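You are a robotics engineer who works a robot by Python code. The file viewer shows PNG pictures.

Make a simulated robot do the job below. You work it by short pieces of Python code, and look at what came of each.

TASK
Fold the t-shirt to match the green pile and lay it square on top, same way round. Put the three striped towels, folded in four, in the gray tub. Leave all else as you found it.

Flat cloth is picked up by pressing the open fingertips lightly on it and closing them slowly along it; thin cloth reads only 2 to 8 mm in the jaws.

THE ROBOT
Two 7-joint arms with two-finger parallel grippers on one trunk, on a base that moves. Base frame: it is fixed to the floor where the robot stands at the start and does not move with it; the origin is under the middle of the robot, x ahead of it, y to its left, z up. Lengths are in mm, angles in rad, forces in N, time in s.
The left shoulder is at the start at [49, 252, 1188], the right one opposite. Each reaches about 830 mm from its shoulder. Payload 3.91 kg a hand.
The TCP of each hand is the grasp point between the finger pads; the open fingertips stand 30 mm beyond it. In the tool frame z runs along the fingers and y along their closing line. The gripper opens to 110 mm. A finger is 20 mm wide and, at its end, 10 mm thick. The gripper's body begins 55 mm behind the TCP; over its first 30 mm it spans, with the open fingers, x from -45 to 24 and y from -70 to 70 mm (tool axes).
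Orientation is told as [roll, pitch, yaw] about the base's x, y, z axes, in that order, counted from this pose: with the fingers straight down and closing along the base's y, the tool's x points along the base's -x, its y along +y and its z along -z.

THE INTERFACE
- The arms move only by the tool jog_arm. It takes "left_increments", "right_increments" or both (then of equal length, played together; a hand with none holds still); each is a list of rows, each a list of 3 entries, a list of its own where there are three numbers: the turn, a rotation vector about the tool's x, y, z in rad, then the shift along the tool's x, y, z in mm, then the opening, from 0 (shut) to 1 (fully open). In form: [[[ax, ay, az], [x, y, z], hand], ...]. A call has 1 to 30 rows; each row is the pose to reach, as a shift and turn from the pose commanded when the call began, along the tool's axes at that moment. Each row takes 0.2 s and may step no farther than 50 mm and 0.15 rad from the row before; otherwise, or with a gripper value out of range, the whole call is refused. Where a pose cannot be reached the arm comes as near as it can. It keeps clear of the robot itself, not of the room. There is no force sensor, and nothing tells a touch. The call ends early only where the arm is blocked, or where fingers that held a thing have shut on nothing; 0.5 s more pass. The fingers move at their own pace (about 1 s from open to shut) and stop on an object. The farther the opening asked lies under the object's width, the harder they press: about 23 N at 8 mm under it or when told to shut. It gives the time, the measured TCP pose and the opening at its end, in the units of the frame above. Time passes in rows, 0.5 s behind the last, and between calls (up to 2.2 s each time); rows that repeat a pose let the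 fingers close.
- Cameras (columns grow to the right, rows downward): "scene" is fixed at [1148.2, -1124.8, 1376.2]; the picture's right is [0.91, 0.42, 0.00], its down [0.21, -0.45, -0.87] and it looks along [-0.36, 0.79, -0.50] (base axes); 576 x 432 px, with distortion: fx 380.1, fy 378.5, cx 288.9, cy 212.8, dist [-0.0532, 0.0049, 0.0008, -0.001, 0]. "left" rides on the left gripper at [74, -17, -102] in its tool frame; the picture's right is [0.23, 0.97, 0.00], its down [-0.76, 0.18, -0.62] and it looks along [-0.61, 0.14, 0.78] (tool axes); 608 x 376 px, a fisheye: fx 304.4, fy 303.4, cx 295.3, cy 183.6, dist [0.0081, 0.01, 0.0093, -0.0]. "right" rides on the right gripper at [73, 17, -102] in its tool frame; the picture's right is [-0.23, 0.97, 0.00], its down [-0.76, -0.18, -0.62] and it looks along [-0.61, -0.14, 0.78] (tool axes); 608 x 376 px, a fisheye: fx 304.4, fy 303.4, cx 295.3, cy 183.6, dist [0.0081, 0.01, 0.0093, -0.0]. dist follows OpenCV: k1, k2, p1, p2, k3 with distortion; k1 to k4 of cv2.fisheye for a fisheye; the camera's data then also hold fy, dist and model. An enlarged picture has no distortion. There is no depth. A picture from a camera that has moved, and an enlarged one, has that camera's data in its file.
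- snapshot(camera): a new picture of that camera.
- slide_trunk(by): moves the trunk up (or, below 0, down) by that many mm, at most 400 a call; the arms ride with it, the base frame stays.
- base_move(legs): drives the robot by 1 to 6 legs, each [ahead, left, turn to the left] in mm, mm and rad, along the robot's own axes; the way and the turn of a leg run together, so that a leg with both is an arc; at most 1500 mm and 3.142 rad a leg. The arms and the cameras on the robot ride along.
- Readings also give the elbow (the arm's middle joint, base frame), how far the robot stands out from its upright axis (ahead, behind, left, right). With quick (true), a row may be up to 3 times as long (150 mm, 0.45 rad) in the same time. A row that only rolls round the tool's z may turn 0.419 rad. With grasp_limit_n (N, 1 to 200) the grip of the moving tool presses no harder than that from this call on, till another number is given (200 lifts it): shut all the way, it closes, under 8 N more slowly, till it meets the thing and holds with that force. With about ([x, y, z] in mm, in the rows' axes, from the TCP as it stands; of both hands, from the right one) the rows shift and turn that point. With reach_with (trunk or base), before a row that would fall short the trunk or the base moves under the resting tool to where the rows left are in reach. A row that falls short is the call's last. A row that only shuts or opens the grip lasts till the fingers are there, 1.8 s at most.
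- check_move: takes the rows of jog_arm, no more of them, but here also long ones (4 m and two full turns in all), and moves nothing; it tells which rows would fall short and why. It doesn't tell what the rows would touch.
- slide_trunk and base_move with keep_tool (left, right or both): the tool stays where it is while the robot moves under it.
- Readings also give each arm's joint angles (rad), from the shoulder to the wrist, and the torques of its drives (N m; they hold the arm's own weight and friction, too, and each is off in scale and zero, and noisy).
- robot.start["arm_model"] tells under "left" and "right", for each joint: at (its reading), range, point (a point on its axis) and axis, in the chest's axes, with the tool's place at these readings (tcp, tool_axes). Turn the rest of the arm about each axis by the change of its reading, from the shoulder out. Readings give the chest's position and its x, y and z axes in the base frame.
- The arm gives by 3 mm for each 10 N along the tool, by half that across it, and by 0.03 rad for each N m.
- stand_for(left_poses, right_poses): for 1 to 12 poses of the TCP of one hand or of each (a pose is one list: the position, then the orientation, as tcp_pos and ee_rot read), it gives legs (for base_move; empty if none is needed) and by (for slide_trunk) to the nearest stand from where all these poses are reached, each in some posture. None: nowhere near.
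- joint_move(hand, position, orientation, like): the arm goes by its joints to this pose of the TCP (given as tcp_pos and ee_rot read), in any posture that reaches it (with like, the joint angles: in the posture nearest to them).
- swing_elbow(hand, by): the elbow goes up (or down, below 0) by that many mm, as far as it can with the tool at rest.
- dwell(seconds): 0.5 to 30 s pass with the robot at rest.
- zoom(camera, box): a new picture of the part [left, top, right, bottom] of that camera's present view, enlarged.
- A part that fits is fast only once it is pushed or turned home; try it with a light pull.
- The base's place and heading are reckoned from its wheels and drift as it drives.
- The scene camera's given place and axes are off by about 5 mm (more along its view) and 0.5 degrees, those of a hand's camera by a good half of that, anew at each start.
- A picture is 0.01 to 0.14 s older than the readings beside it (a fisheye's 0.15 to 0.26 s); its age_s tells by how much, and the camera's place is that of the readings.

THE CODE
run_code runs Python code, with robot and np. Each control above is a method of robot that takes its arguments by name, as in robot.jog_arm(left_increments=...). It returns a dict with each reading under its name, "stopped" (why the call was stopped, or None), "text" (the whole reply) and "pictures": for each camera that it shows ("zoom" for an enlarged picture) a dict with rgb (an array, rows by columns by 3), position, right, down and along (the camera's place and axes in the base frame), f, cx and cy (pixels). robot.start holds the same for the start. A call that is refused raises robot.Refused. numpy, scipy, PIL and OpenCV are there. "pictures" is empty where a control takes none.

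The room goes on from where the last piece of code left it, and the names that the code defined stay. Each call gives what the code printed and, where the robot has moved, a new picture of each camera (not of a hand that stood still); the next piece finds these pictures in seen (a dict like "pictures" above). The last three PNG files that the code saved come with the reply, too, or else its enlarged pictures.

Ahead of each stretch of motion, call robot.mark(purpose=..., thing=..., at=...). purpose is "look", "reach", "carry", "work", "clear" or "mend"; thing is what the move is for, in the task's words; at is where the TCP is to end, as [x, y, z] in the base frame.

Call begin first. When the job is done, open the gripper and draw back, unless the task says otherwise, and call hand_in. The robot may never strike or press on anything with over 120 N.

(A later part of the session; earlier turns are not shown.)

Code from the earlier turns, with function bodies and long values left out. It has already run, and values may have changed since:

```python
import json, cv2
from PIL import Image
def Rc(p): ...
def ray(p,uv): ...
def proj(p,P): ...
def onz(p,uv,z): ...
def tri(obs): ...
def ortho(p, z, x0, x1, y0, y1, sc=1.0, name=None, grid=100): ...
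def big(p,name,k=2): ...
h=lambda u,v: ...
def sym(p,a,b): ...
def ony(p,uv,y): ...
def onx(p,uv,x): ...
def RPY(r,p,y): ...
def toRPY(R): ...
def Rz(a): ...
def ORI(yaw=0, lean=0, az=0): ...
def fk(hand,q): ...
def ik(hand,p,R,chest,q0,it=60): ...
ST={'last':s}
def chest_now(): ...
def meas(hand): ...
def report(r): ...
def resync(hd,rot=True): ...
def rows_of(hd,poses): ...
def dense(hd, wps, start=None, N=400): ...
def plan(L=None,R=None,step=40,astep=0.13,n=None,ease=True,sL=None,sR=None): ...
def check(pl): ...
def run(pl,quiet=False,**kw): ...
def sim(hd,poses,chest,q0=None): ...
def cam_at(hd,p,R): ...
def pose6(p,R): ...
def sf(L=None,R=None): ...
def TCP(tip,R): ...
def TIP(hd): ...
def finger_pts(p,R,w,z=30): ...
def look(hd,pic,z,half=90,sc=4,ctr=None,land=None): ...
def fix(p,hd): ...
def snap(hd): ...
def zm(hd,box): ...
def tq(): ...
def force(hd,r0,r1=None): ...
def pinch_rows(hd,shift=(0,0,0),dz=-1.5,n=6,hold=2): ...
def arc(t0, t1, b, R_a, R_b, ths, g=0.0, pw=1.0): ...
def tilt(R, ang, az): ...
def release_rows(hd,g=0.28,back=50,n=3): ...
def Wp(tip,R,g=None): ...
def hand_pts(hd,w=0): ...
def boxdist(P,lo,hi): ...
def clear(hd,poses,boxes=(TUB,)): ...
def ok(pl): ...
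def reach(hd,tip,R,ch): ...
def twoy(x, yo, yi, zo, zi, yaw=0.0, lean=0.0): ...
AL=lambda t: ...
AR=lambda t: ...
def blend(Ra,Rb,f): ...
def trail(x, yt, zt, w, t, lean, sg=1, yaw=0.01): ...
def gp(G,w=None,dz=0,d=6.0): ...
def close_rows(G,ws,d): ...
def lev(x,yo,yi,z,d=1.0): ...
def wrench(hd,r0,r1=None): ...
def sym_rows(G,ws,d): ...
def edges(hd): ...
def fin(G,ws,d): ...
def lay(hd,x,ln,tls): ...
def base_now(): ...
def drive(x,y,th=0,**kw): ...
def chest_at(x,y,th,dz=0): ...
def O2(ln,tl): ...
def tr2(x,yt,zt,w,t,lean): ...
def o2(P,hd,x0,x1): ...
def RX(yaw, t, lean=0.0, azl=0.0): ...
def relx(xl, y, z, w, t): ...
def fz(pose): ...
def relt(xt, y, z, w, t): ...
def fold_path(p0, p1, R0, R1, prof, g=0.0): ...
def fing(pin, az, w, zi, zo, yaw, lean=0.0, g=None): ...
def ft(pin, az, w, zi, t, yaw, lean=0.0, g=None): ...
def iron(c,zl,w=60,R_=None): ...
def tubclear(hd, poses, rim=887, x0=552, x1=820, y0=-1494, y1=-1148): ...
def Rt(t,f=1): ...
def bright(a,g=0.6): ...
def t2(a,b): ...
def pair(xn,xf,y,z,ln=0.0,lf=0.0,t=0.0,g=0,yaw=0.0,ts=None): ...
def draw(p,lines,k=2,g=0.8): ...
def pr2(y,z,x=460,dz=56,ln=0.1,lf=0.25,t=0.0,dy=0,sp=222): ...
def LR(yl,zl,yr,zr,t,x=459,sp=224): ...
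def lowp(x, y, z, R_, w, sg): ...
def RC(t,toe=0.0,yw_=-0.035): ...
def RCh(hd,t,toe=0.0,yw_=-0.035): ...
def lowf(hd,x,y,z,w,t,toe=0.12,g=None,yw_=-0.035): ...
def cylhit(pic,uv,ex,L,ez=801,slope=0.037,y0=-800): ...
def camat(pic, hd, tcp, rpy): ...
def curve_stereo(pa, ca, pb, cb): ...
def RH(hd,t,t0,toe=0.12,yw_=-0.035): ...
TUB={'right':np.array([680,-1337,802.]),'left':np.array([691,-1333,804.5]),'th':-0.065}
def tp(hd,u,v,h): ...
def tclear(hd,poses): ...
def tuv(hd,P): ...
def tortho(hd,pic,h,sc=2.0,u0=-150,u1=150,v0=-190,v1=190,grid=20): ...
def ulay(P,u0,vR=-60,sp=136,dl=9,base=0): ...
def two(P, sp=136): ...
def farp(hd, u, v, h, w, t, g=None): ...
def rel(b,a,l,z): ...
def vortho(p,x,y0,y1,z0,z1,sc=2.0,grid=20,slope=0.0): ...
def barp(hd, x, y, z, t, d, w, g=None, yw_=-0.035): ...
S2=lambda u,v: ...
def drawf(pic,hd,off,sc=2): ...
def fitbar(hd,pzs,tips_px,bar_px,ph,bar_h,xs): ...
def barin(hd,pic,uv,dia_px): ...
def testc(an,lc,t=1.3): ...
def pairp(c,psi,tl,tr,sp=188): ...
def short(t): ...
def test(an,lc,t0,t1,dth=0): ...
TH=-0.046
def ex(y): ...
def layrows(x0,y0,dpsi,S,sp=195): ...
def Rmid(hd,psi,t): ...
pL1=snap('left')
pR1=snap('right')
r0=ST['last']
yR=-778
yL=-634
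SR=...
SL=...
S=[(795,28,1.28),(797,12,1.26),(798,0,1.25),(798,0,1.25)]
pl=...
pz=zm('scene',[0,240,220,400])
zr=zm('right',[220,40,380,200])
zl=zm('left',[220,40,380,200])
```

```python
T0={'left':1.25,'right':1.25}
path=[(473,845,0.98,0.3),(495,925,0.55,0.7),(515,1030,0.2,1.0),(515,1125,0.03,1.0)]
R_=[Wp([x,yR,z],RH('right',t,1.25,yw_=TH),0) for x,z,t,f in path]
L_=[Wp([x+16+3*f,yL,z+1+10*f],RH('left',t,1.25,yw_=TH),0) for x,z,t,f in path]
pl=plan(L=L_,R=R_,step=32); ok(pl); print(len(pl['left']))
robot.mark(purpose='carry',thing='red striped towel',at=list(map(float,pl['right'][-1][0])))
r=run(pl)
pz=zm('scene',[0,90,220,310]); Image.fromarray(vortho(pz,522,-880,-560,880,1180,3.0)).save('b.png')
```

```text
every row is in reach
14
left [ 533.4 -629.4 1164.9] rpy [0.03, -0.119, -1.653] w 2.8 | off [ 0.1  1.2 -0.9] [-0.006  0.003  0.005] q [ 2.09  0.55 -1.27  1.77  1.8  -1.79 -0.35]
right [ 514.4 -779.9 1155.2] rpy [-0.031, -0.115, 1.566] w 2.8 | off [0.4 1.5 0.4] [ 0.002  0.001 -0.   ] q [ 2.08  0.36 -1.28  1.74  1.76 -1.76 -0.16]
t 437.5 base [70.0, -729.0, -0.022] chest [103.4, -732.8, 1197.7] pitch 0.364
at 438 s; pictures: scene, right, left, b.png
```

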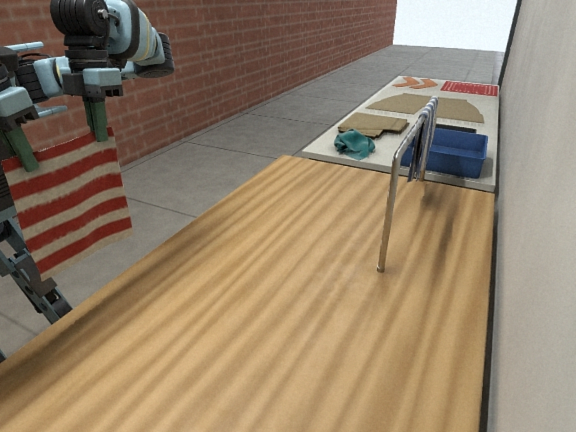

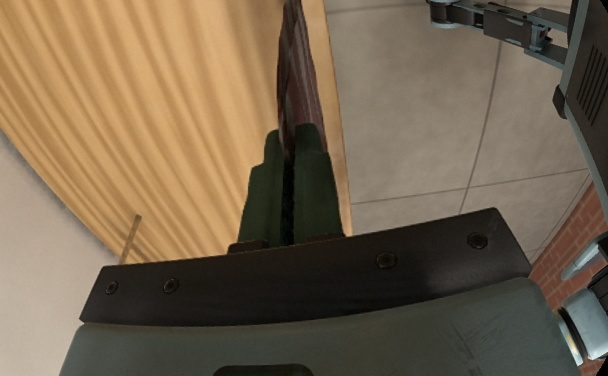

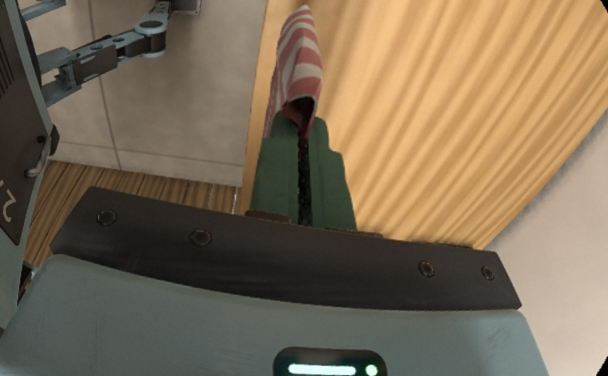

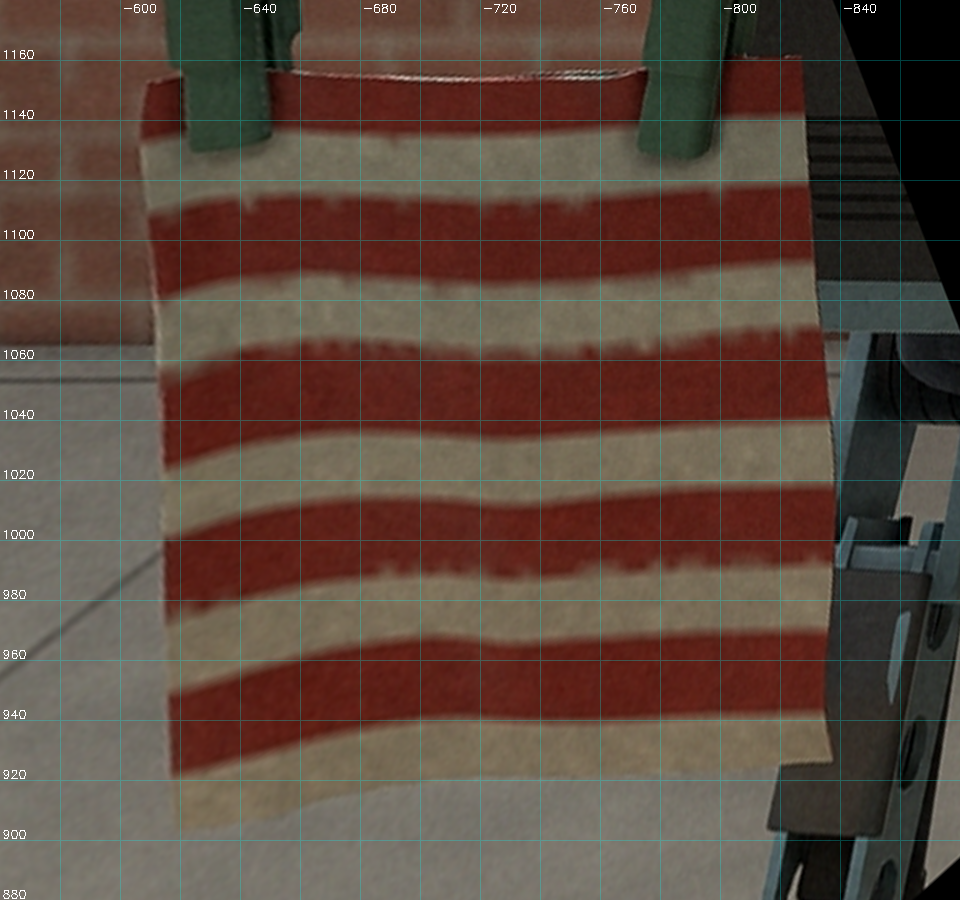

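```python
robot.mark(purpose='carry',thing='red striped towel',at=[697,-1370,1155])
r=drive(252,-1320,-0.03)
pL=snap('left'); pR=snap('right')
Image.fromarray(np.hstack([tortho('left',pL,83,u0=-170,u1=170,v0=-200,v1=200),tortho('right',pR,83,u0=-170,u1=170,v0=-200,v1=200)])).save('c.png')
Image.fromarray(np.hstack([tortho('left',pL,10,u0=-170,u1=170,v0=-200,v1=200),tortho('right',pR,10,u0=-170,u1=170,v0=-200,v1=200)])).save('b.png')
```

```text
left [  706.9 -1224.6  1164.7] rpy [0.031, -0.119, -1.681] w 2.8 | off [0. 0. 0.] [-0.006  0.002  0.005] q [ 2.09  0.55 -1.27  1.77  1.8  -1.79 -0.35]
right [  683.3 -1375.2  1154.7] rpy [-0.032, -0.115, 1.536] w 2.8 | off [0. 0. 0.] [ 0.002  0.    -0.002] q [ 2.08  0.36 -1.29  1.74  1.76 -1.76 -0.16]
t 443.6 base [246.8, -1312.8, -0.047] chest [273.6, -1316.4, 1197.9] pitch 0.363
base [ 2.432370e+02 -1.314892e+03 -5.000000e-02]
at 444 s; pictures: scene, right, left, c.png, b.png
```

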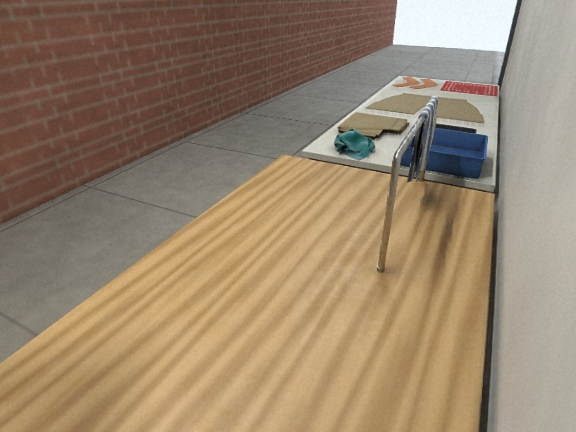

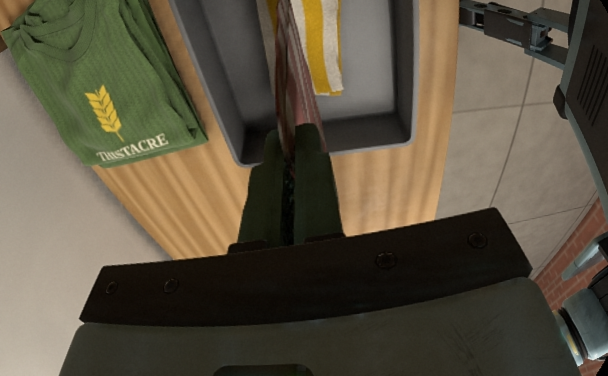

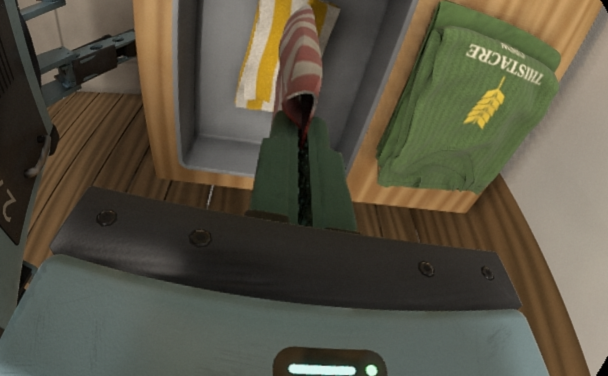

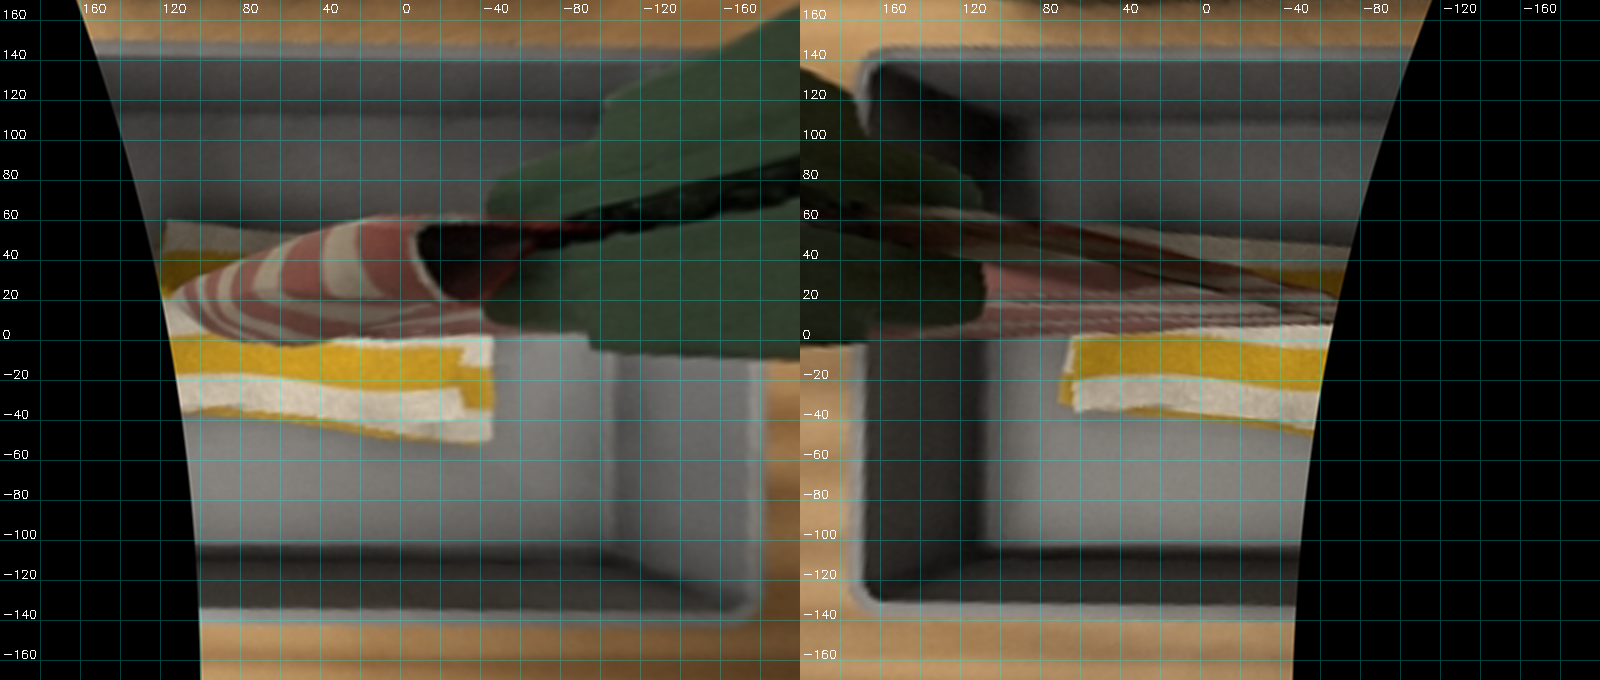

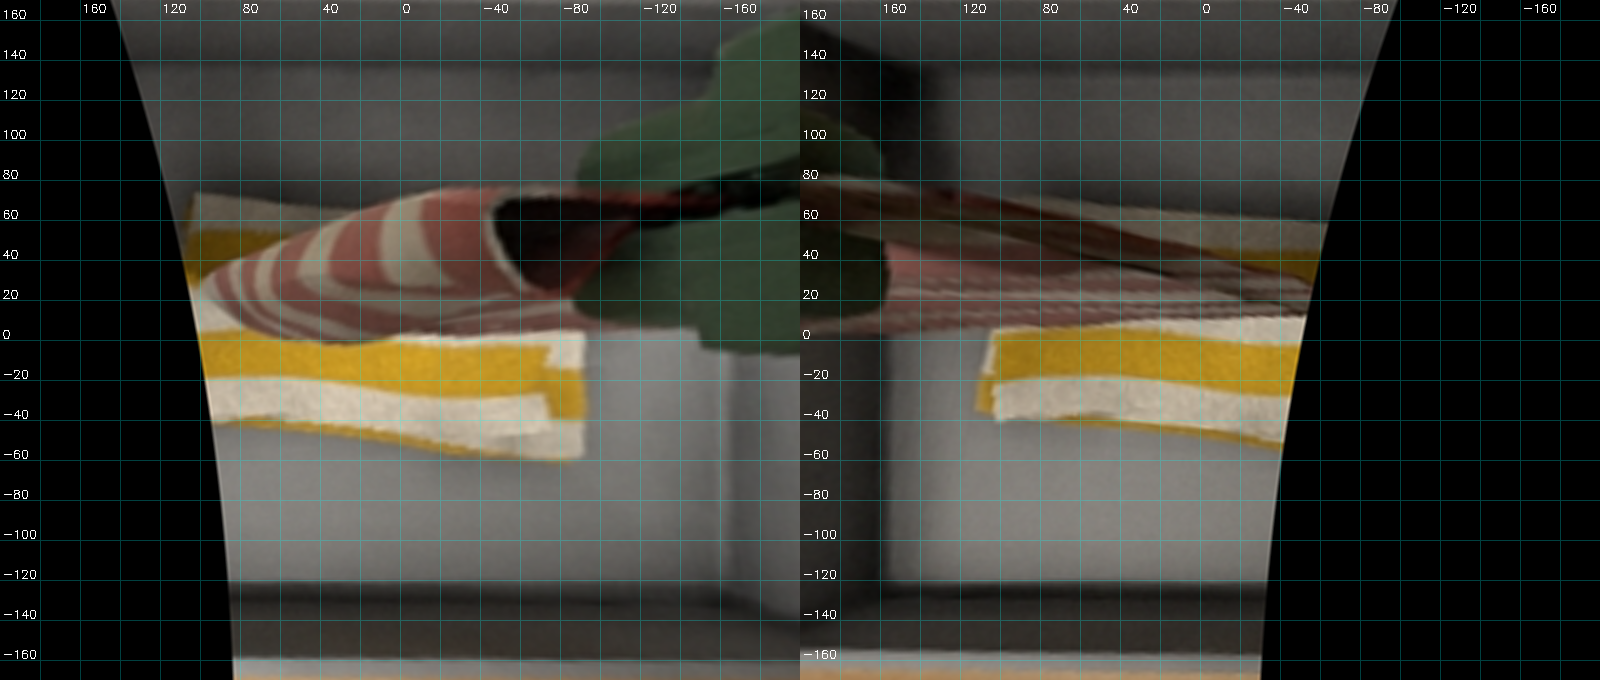

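```python
for hd in('left','right'): TUB[hd]=tp(hd,4,-3,0)
TUB['th']=-0.077
print(tuv('left',TIP('left')),tuv('right',TIP('right')))
YW=-0.075
def ulay(P,u0,vR=-60,sp=136,dl=9,base=0):
    R_=[Wp(tp('right',u0+l,vR,h+base),RH('right',t,T0['right'],yw_=YW),0) for l,h,t,f,*e in P]
    L_=[Wp(tp('left',u0+l-dl*f+(e[0] if e else 0),vR+sp,h+base+dl*(1-f)),RH('left',t,T0['left'],yw_=YW),0) for l,h,t,f,*e in P]
    return L_,R_
u0=-58
P1=[(18,268,0,0,0),(0,230,0,0,-4),(0,212,-0.05,0,-6),(28,201,-0.1,0,-6),(57,185,-0.15,0,-4),(86,158,-0.18,0,0),(114,122,-0.18,0,0),(143,86,-0.15,0,-2),(165,56,-0.1,0,-2)]
L_,R_=ulay(P1,u0,vR=-62,sp=141,base=11); print(tclear('left',L_),tclear('right',R_))
pl=plan(L=L_,R=R_,step=22); ok(pl); print(len(pl['left']))
robot.mark(purpose='work',thing='red striped towel',at=list(map(float,pl['right'][-1][0])))
r=run(pl)
pL=snap('left'); pR=snap('right')
Image.fromarray(np.hstack([tortho('left',pL,16),tortho('right',pR,16)])).save('c.png')
a=zm('right',[240,0,520,240]); c=zm('left',[80,0,360,240])
Image.fromarray(np.hstack([bright(c['rgb'],0.6),bright(a['rgb'],0.6)])).save('a.png')
```

```text
[  4.8 102.7 330.4] [  3.5 -37.4 322.9]
[287. 248. 233. 221. 200. 163. 126.  92.  66.] [278. 239. 224. 218. 190. 154. 117.  83.  57.]
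every row is in reach
18
left [  808.6 -1257.    909.9] rpy [-0.105, -0.12, -1.67] w 2.8 | off [-0.2 -0.6 -0.3] [-0.002  0.007  0.001] q [ 1.72  0.32 -1.49  1.21  1.53 -1.49 -0.75]
right [  788.3 -1406.7   898.7] rpy [0.105, -0.121, 1.522] w 2.8 | off [-0.2  1.2  0. ] [0.004 0.006 0.001] q [ 1.69  0.29 -1.48  1.25  1.5  -1.47 -0.64]
t 447.9 base [246.9, -1312.9, -0.047] chest [273.8, -1316.2, 1197.2] pitch 0.365
at 448 s; pictures: scene, right, left, c.png, a.png
```

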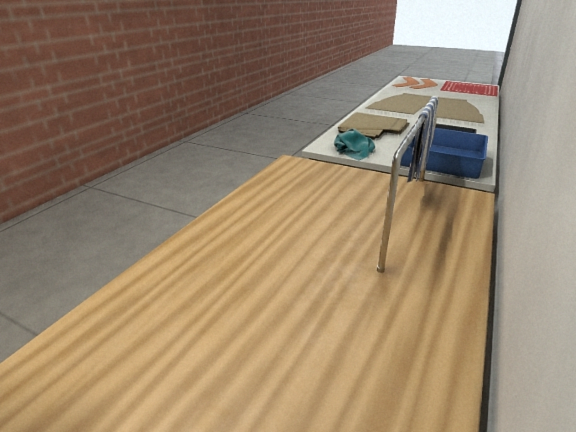

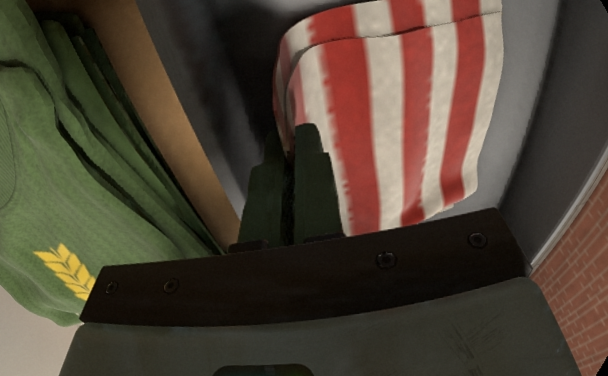

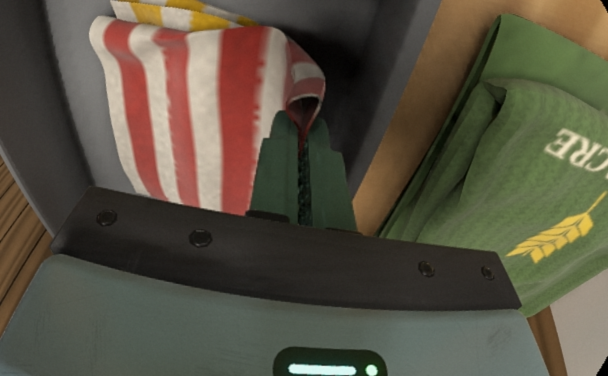

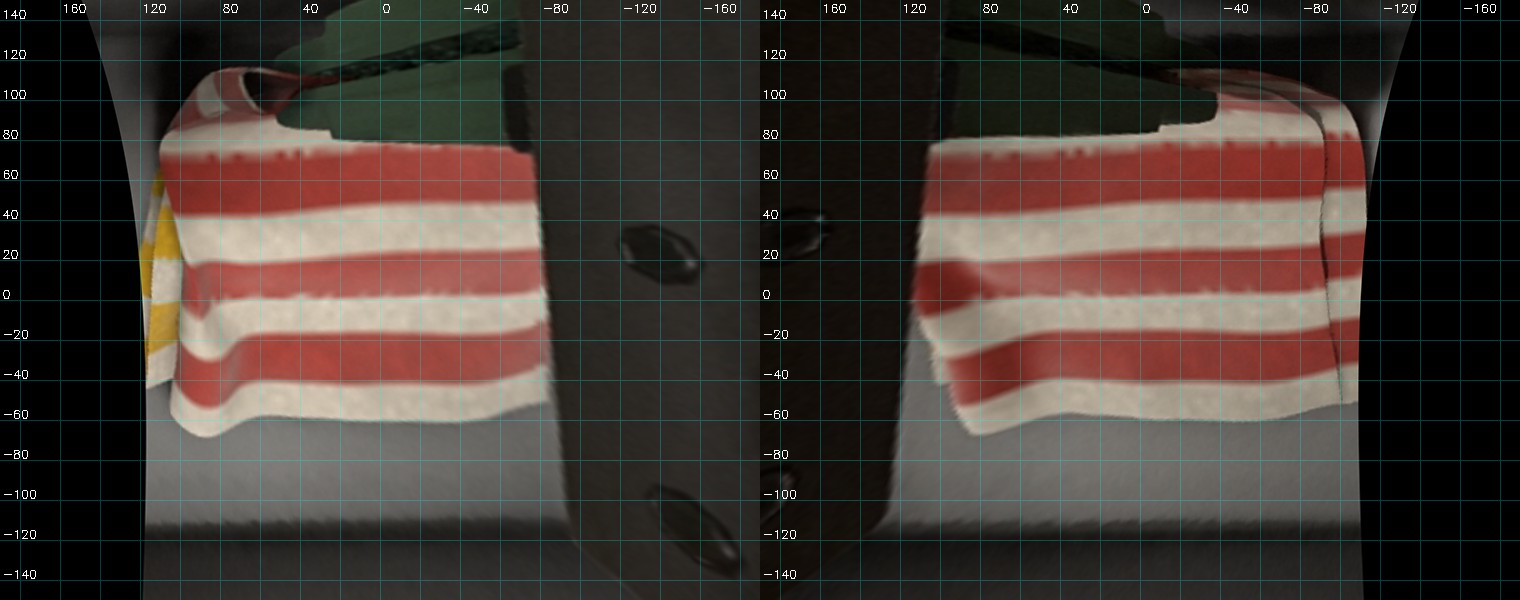

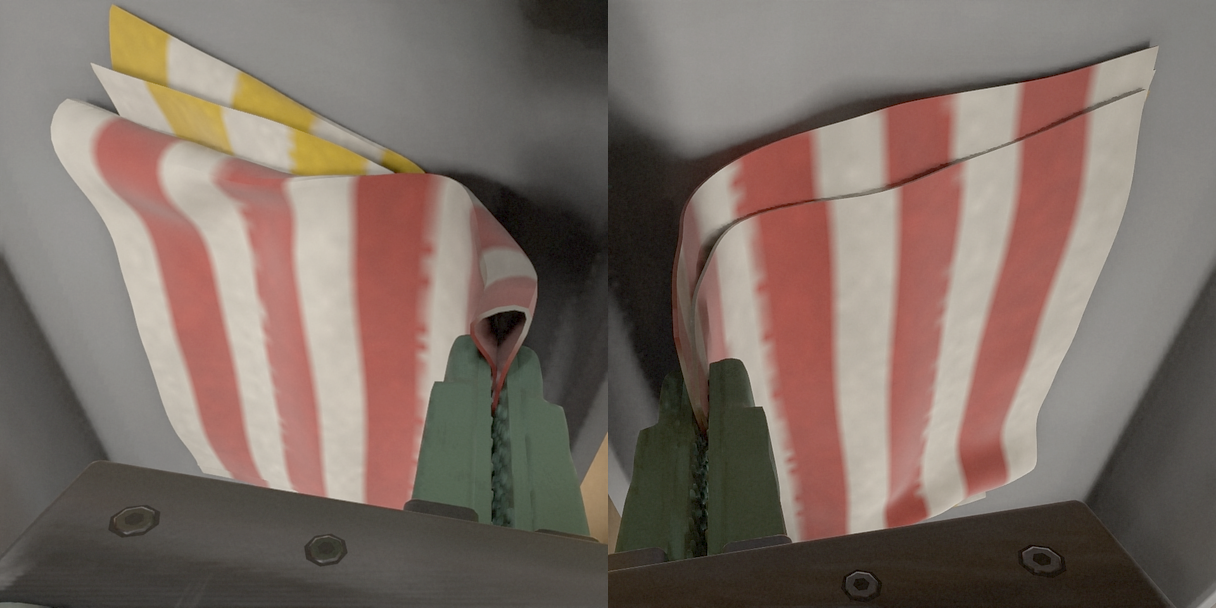

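```python
def two(P,sp=136):
    return ([Wp(tp('left',ul,v+sp,hl),RH('left',t,T0['left'],yw_=YW),0) for ur,ul,v,hr,hl,t in P],
            [Wp(tp('right',ur,v,hr),RH('right',t,T0['right'],yw_=YW),0) for ur,ul,v,hr,hl,t in P])
P2=[(95,92,-62,72,82,0.22),(66,62,-63,70,80,0.5),(36,31,-65,61,70,0.6),(6,0,-67,48,56,0.55),(-13,-20,-68,36,45,0.48),(-22,-29,-69,30,40,0.45)]
L_,R_=two(P2,sp=142); pl=plan(L=L_,R=R_,step=16); ok(pl); print(len(pl['left']),tclear('left',pl['left']).min(),tclear('right',pl['right']).min())
assert min(tclear('left',pl['left']).min(),tclear('right',pl['right']).min())>12
robot.mark(purpose='work',thing='red striped towel',at=list(map(float,pl['right'][-1][0])))
r=run(pl)
pL=snap('left'); pR=snap('right')
Image.fromarray(bright(np.hstack([tortho('left',pL,20),tortho('right',pR,20)]),0.7)).save('c.png')
a=zm('right',[130,0,430,260]); c=zm('left',[180,0,480,260])
Image.fromarray(np.hstack([bright(c['rgb'],0.6),bright(a['rgb'],0.6)])).save('a.png')
```

```text
every row is in reach
13 6.0 9.0
Traceback (most recent call last):
  File "code227", line 6, in <module>
    assert min(tclear('left',pl['left']).min(),tclear('right',pl['right']).min())>12
           ^^^^^^^^^^^^^^^^^^^^^^^^^^^^^^^^^^^^^^^^^^^^^^^^^^^^^^^^^^^^^^^^^^^^^^^^^
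AssertionError
at 448 s; pictures: scene
```

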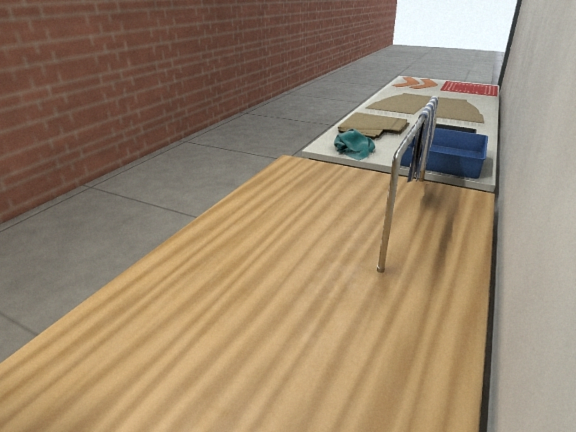

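```python
P2=[(95,92,-62,72,82,0.22),(66,62,-63,70,80,0.5),(36,31,-65,61,70,0.58),(6,0,-67,48,56,0.48),(-13,-20,-68,36,45,0.38),(-22,-29,-69,30,40,0.33)]
L_,R_=two(P2,sp=142); pl=plan(L=L_,R=R_,step=16); ok(pl); print(len(pl['left']),tclear('left',pl['left']).min(),tclear('right',pl['right']).min())
assert min(tclear('left',pl['left']).min(),tclear('right',pl['right']).min())>12
robot.mark(purpose='work',thing='red striped towel',at=list(map(float,pl['right'][-1][0])))
r=run(pl)
pL=snap('left'); pR=snap('right')
Image.fromarray(bright(np.hstack([tortho('left',pL,20),tortho('right',pR,20)]),0.7)).save('c.png')
a=zm('right',[130,0,430,260]); c=zm('left',[180,0,480,260])
Image.fromarray(np.hstack([bright(c['rgb'],0.6),bright(a['rgb'],0.6)])).save('a.png')
```

```text
every row is in reach
12 18.0 18.0
left [  661.5 -1253.5   873.6] rpy [0.337, -0.101, -1.714] w 2.8 | off [-0.7 -2.4  0.9] [-0.006 -0.003  0.005] q [ 1.61  0.58 -1.68  2.12  0.85 -1.35 -0.02]
right [  645.7 -1403.5   860.7] rpy [-0.332, -0.094, 1.565] w 2.8 | off [-1.   0.5  0.5] [-0.001  0.001 -0.004] q [ 1.59  0.52 -1.7   2.1   0.82 -1.39  0.07]
t 450.8 base [246.9, -1312.9, -0.047] chest [273.8, -1316.3, 1197.0] pitch 0.365
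at 451 s; pictures: scene, right, left, c.png, a.png
```

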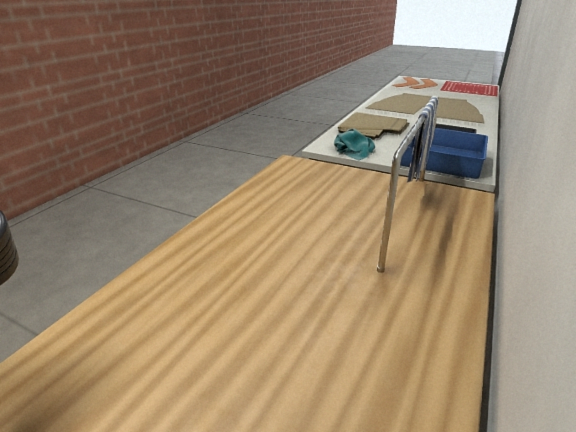

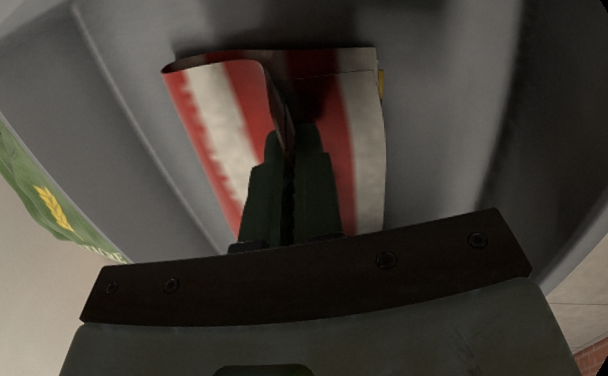

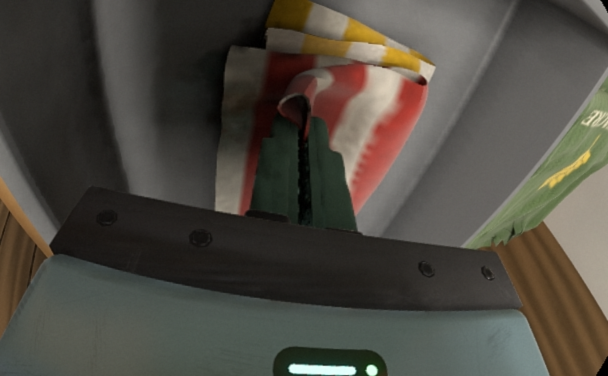

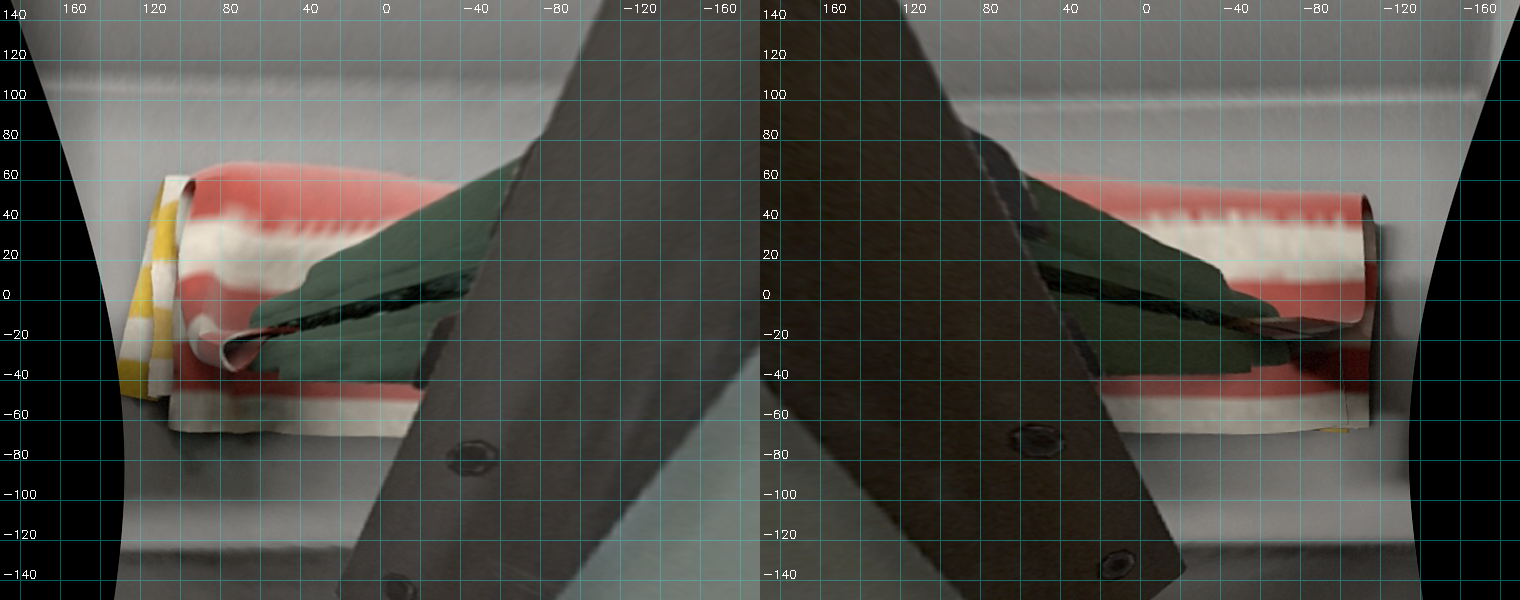

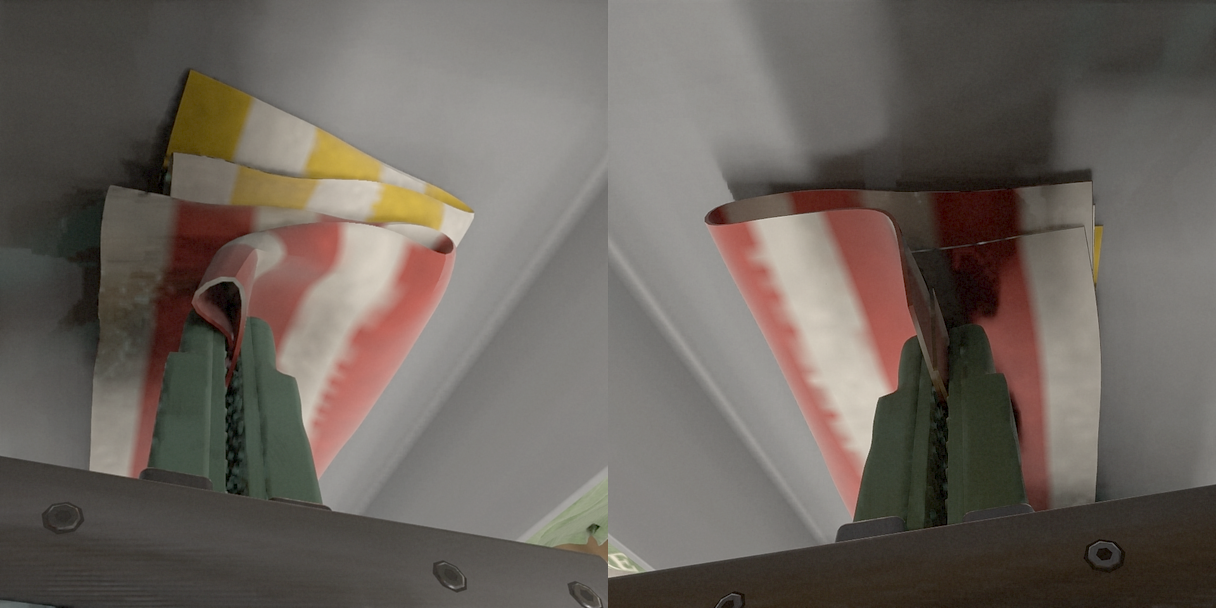

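```python
def farp(hd,u,v,h,w,t,g=None):
    R_=RH(hd,t,T0[hd],yw_=YW); ax=R_[:,1]*np.sign(R_[0,1])
    return (TCP(tp(hd,u,v,h)-ax*w/2,R_),R_,w/110 if g is None else g)
S=[(-3,0,0,0.3),(-3,4,14,0.26),(-3,6,34,0.15),(-5,5,52,0.03),(-9,4,58,0.0)]
L_=[farp('left',-29+du,73,38+dh,w,t) for du,dh,w,t in S]; R_=[farp('right',-22+du,-69,30+dh,w,t) for du,dh,w,t in S]
print(tclear('left',L_),tclear('right',R_)); pl={'left':L_,'right':R_}; ok(pl)
robot.mark(purpose='clear',thing='red striped towel',at=list(map(float,pl['right'][-1][0])))
r=run(pl)
a=zm('right',[130,0,430,260]); c=zm('left',[180,0,480,260])
Image.fromarray(np.hstack([bright(c['rgb'],0.6),bright(a['rgb'],0.6)])).save('a.png')
```

```text
[17. 19. 28. 38. 40.] [18. 18. 24. 32. 32.]
every row is in reach
left [  633.4 -1250.1   877.1] rpy [0.004, -0.12, -1.679] w 58.3 | off [-0.6 -2.2  0.9] [-0.006 -0.001  0.005] q [ 1.62  0.58 -1.61  2.03  1.25 -1.38 -0.16]
right [  617.9 -1401.7   865.7] rpy [-0.004, -0.114, 1.529] w 58.3 | off [-0.5  1.3 -0. ] [ 0.    -0.002 -0.005] q [ 1.6   0.53 -1.63  2.02  1.21 -1.38 -0.06]
t 452.3 base [246.9, -1312.9, -0.047] chest [273.5, -1316.2, 1197.5] pitch 0.364
at 452 s; pictures: scene, right, left, a.png
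```

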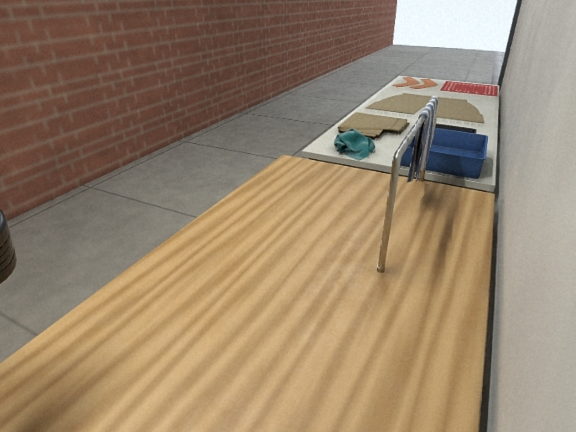

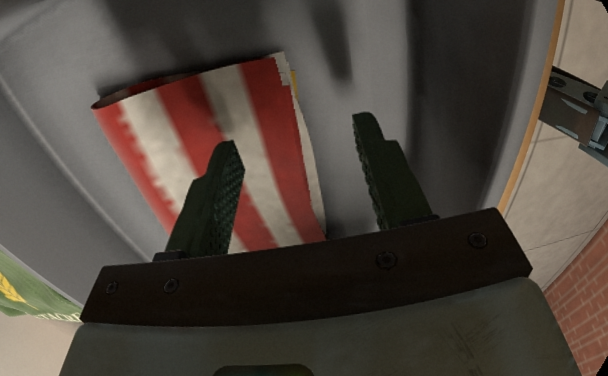

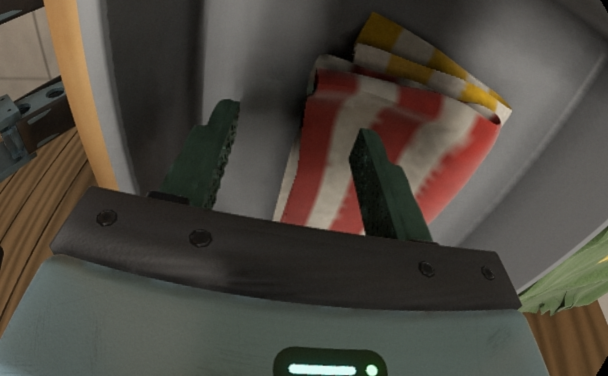

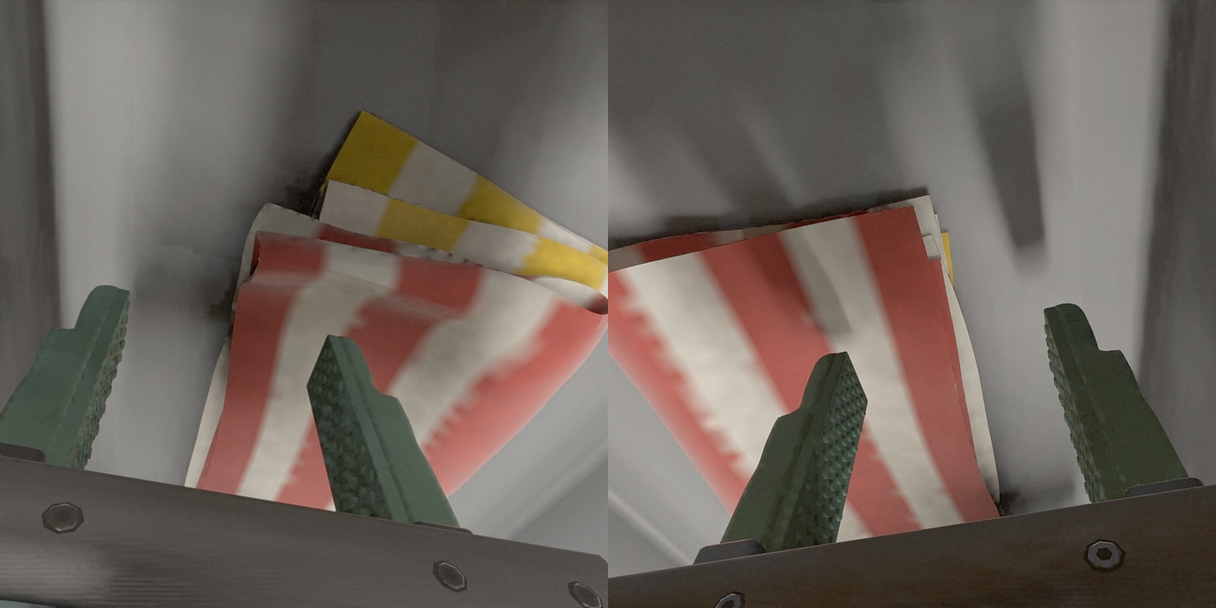

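```python
L_=[farp('left',-36,76,120,58,0.05),farp('left',10,112,225,54,0.2)]; R_=[farp('right',-29,-69,115,58,0.05),farp('right',5,-66,220,54,0.2)]
pl=plan(L=L_,R=R_,step=45); ok(pl)
robot.mark(purpose='clear',thing='red striped towel',at=list(map(float,pl['right'][-1][0])))
r=run(pl)
pL=snap('left'); pR=snap('right')
Image.fromarray(bright(np.hstack([tortho('left',pL,22),tortho('right',pR,22)]),0.8)).save('c.png')
for bx,by,th in((335,-140,0.0),(335,-140,0.12),(335,-140,0.22),(350,-150,0.15),(310,-100,0.1)):
    o=[]
    for hd,x,y in(('left',1075,140),('right',1060,-48)):
        for t in(0.6,0.9):
            ps=[barp(hd,x,y,1088,t,d,50) for d in(200,150,100,60,30,-5)]
            o.append(sim(hd,ps,chest_at(bx,by,th),[2.1,0.35,-1.55,1.3,1.1,-1.3,-0.5])[:2])
    print(bx,by,th,round(np.hypot(510-bx,160-by)),[(float(a),float(c)) for a,c in o])
```

```text
every row is in reach
left [  681.  -1213.6  1053.3] rpy [0.197, -0.11, -1.702] w 55.2 | off [-0.5 -1.1 -0. ] [-0.005  0.007  0.003] q [ 1.91  0.69 -1.39  2.12  1.47 -1.57 -0.23]
right [  650.7 -1402.   1045.6] rpy [-0.201, -0.107, 1.552] w 55.2 | off [-0.5  0.4 -0.2] [ 0.003  0.002 -0.003] q [ 1.9   0.52 -1.41  2.12  1.42 -1.6  -0.01]
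t 454.0 base [246.9, -1312.9, -0.047] chest [273.2, -1316.4, 1198.3] pitch 0.362
335 -140 0.0 347 [(0.0, 0.45), (0.0, 0.51), (56.3, 0.01), (0.2, 0.16)]
335 -140 0.12 347 [(0.3, 0.51), (0.1, 0.63), (0.3, 0.23), (0.1, 0.31)]
335 -140 0.22 347 [(0.4, 0.5), (0.1, 0.73), (0.4, 0.27), (0.0, 0.25)]
350 -150 0.15 349 [(0.3, 0.51), (0.1, 0.6), (0.1, 0.29), (0.1, 0.27)]
310 -100 0.1 328 [(0.2, 0.51), (0.1, 0.7), (0.5, 0.24), (0.7, 0.37)]
at 454 s; pictures: scene, right, left, c.png
```

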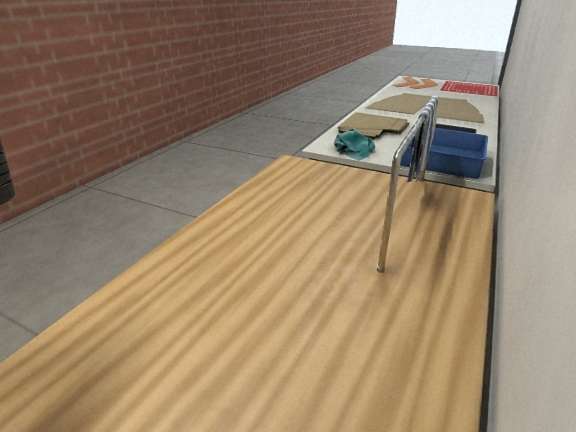

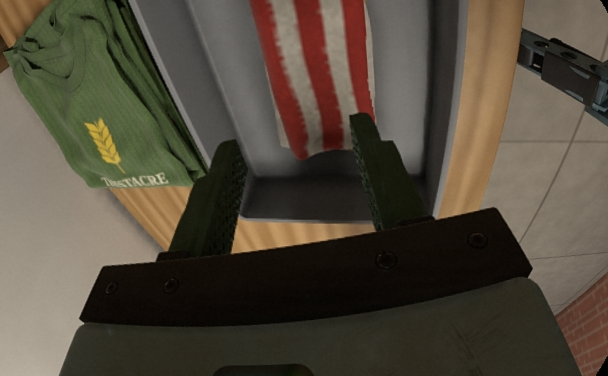

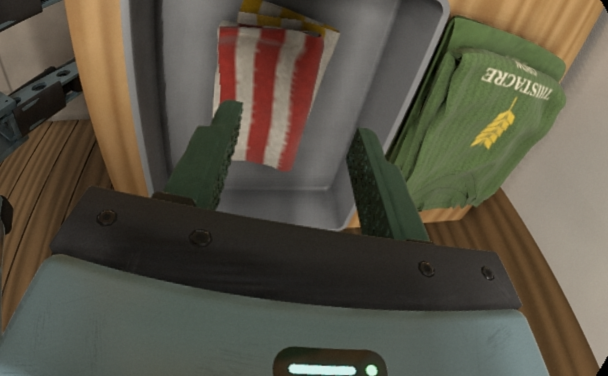

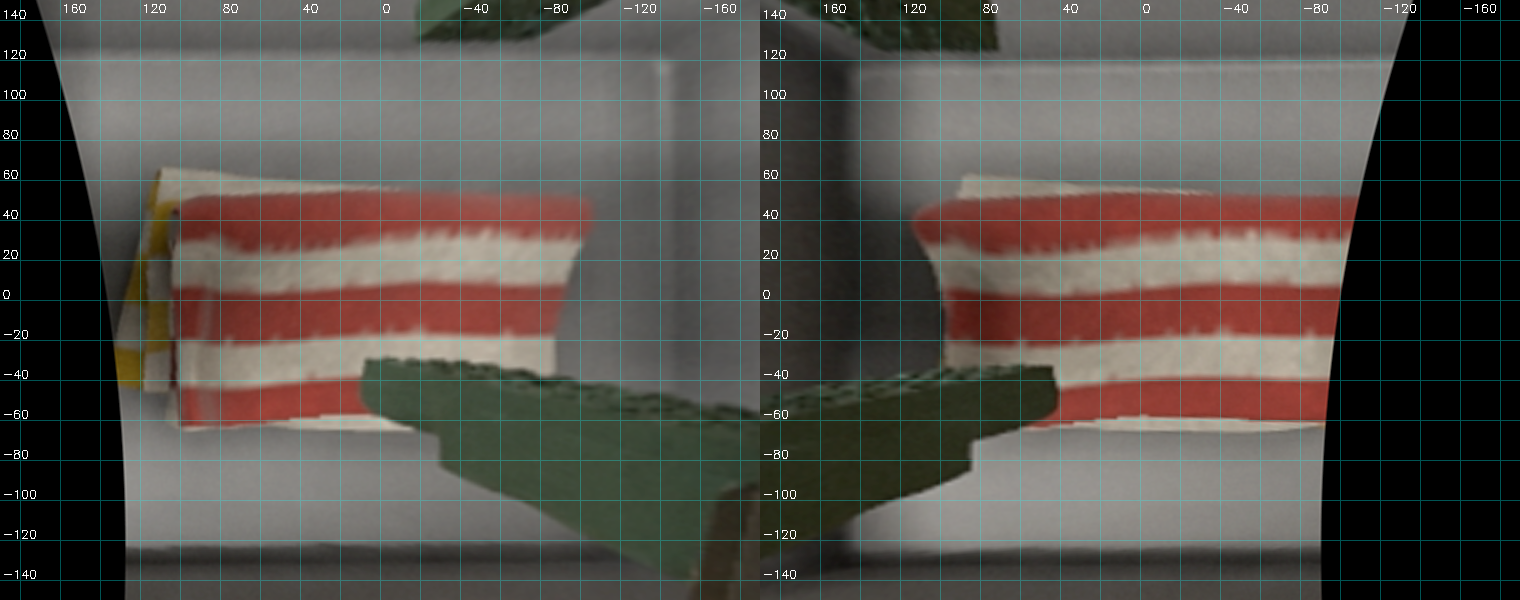

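```python
robot.mark(purpose='reach',thing='blue striped towel',at=[750,-150,1045])
r=drive(330,-135,0.14)
pL=snap('left'); pR=snap('right'); pS=snap('scene')
print(TIP('left'),TIP('right'))
Image.fromarray(np.hstack([vortho(pL,1066,-150,230,780,1140),vortho(pR,1052,-150,230,780,1140)])).save('a.png')
```

```text
left [ 745.7   52.4 1053.1] rpy [0.197, -0.108, -1.517] w 55.2 | off [0. 0. 0.] [-0.004  0.006  0.003] q [ 1.91  0.69 -1.39  2.12  1.47 -1.57 -0.22]
right [ 750.7 -138.2 1045.6] rpy [-0.203, -0.106, 1.735] w 55.2 | off [0. 0. 0.] [ 0.002  0.    -0.005] q [ 1.9   0.52 -1.41  2.12  1.42 -1.6  -0.01]
t 464.8 base [334.6, -127.8, 0.138] chest [363.8, -123.3, 1198.4] pitch 0.362
base [ 3.33677e+02 -1.27392e+02  1.35000e-01]
[ 751.73386705   49.54915975 1023.85166401] [ 756.15870547 -134.14425573 1016.3809399 ]
at 465 s; pictures: scene, right, left, a.png
```

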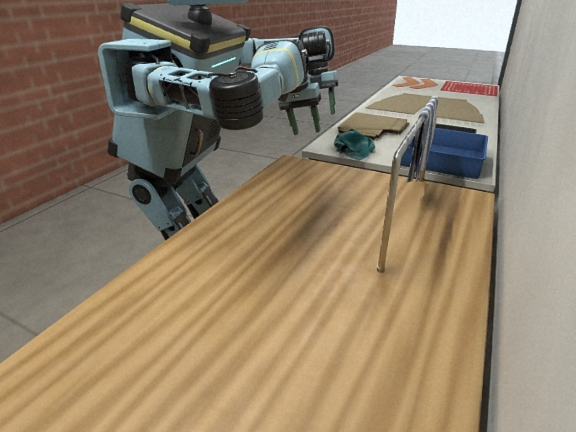

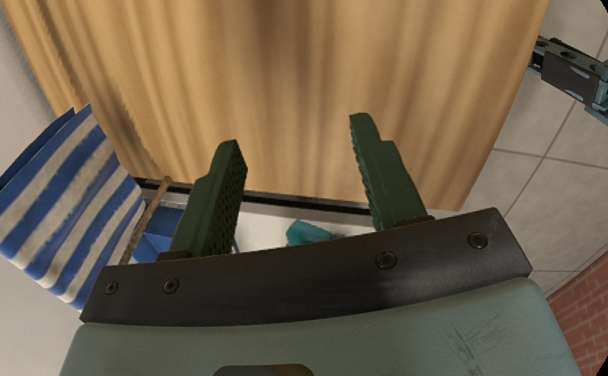

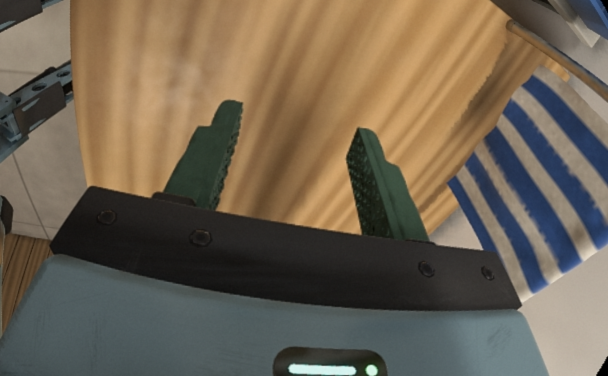

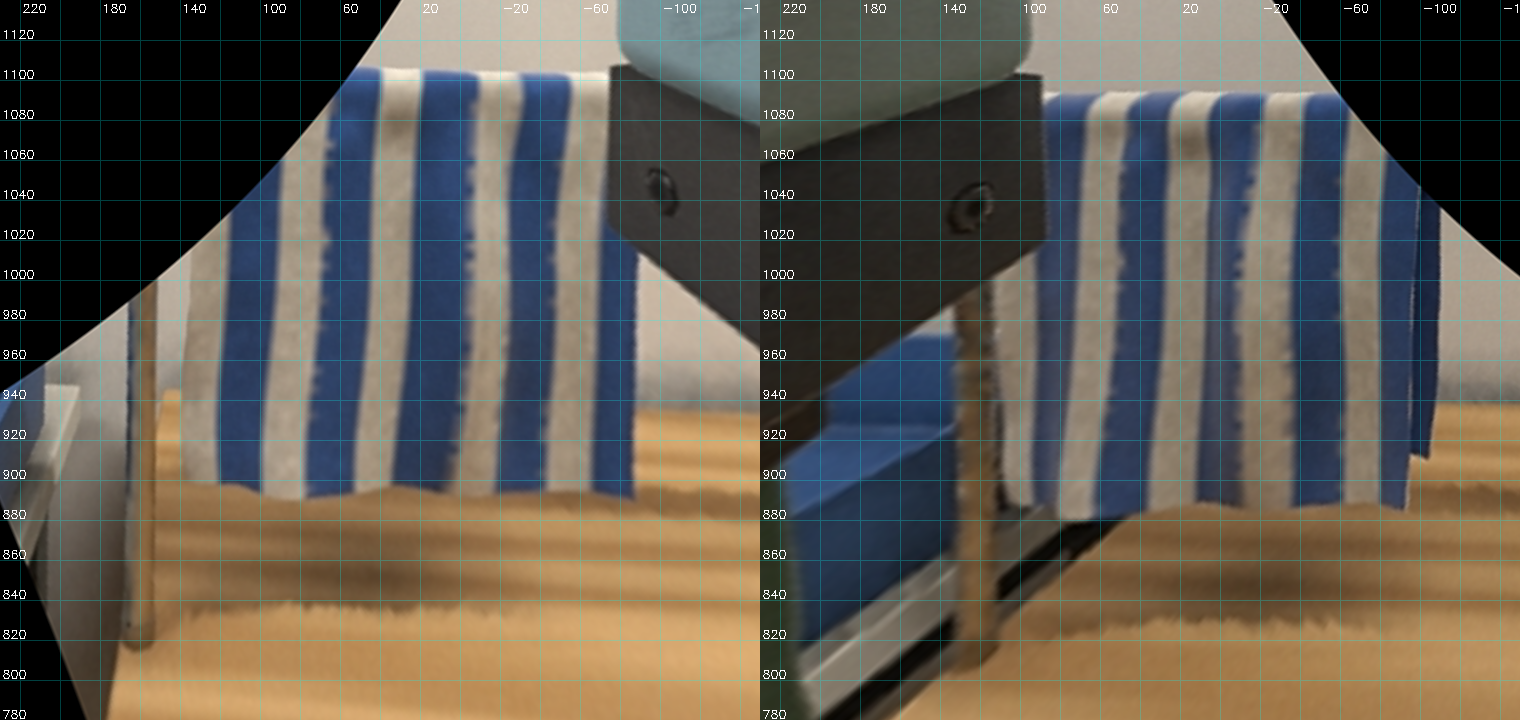

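```python
tR=0.5;tL=0.5
for hd,p in(('left',(1081,112,1093)),('right',(1068,-69,1083))):
    print(hd,sim(hd,[barp(hd,*p,0.5,d,50) for d in(250,200,150,100,60,30,-8)],chest_now())[:2])
L_=[Wp([915,85,1140],RCh('left',0.4,yw_=0.04),0.47),barp('left',1081,112,1094,tL,58,50)]
R_=[Wp([905,-98,1128],RCh('right',0.4,yw_=0.04),0.47),barp('right',1068,-69,1084,tR,58,50)]
pl=plan(L=L_,R=R_,step=45); print(len(pl['left']))
p3=plan(L=L_+[barp('left',1081,112,1093,tL,-6,50)],R=R_+[barp('right',1070,-69,1083,tR,-6,50)],step=45); ok(p3)
robot.mark(purpose='reach',thing='blue striped towel',at=list(map(float,pl['right'][-1][0])))
r=run(pl)
pz=zm('scene',[370,60,480,170]); Image.fromarray(cv2.resize(pz['rgb'],None,fx=2,fy=2,interpolation=cv2.INTER_CUBIC)).save('b.png')
zr=zm('right',[230,0,450,150]); zl=zm('left',[180,0,400,150])
Image.fromarray(np.hstack([zl['rgb'],zr['rgb']])).resize((1824,912),Image.BICUBIC).save('a.png')
```

```text
left (np.float64(0.6), np.float64(0.3))
right (np.float64(0.3), np.float64(0.23))
9
every row is in reach
left [1039.1  115.7 1169.3] rpy [0.49, -0.004, -1.597] w 49.3 | off [ 0.3  2.2 -1.9] [-0.004  0.01   0.009] q [ 2.1   0.2  -1.36  0.74  1.32 -1.4  -1.19]
right [1026.3  -68.9 1161.2] rpy [-0.496, -0.002, 1.534] w 49.3 | off [ 0.5 -1.4 -0. ] [ 0.002  0.004 -0.002] q [ 2.13 -0.03 -1.47  0.75  1.24 -1.49 -0.63]
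t 467.4 base [334.6, -127.6, 0.138] chest [363.5, -122.8, 1198.7] pitch 0.361
at 467 s; pictures: scene, right, left, b.png, a.png
```

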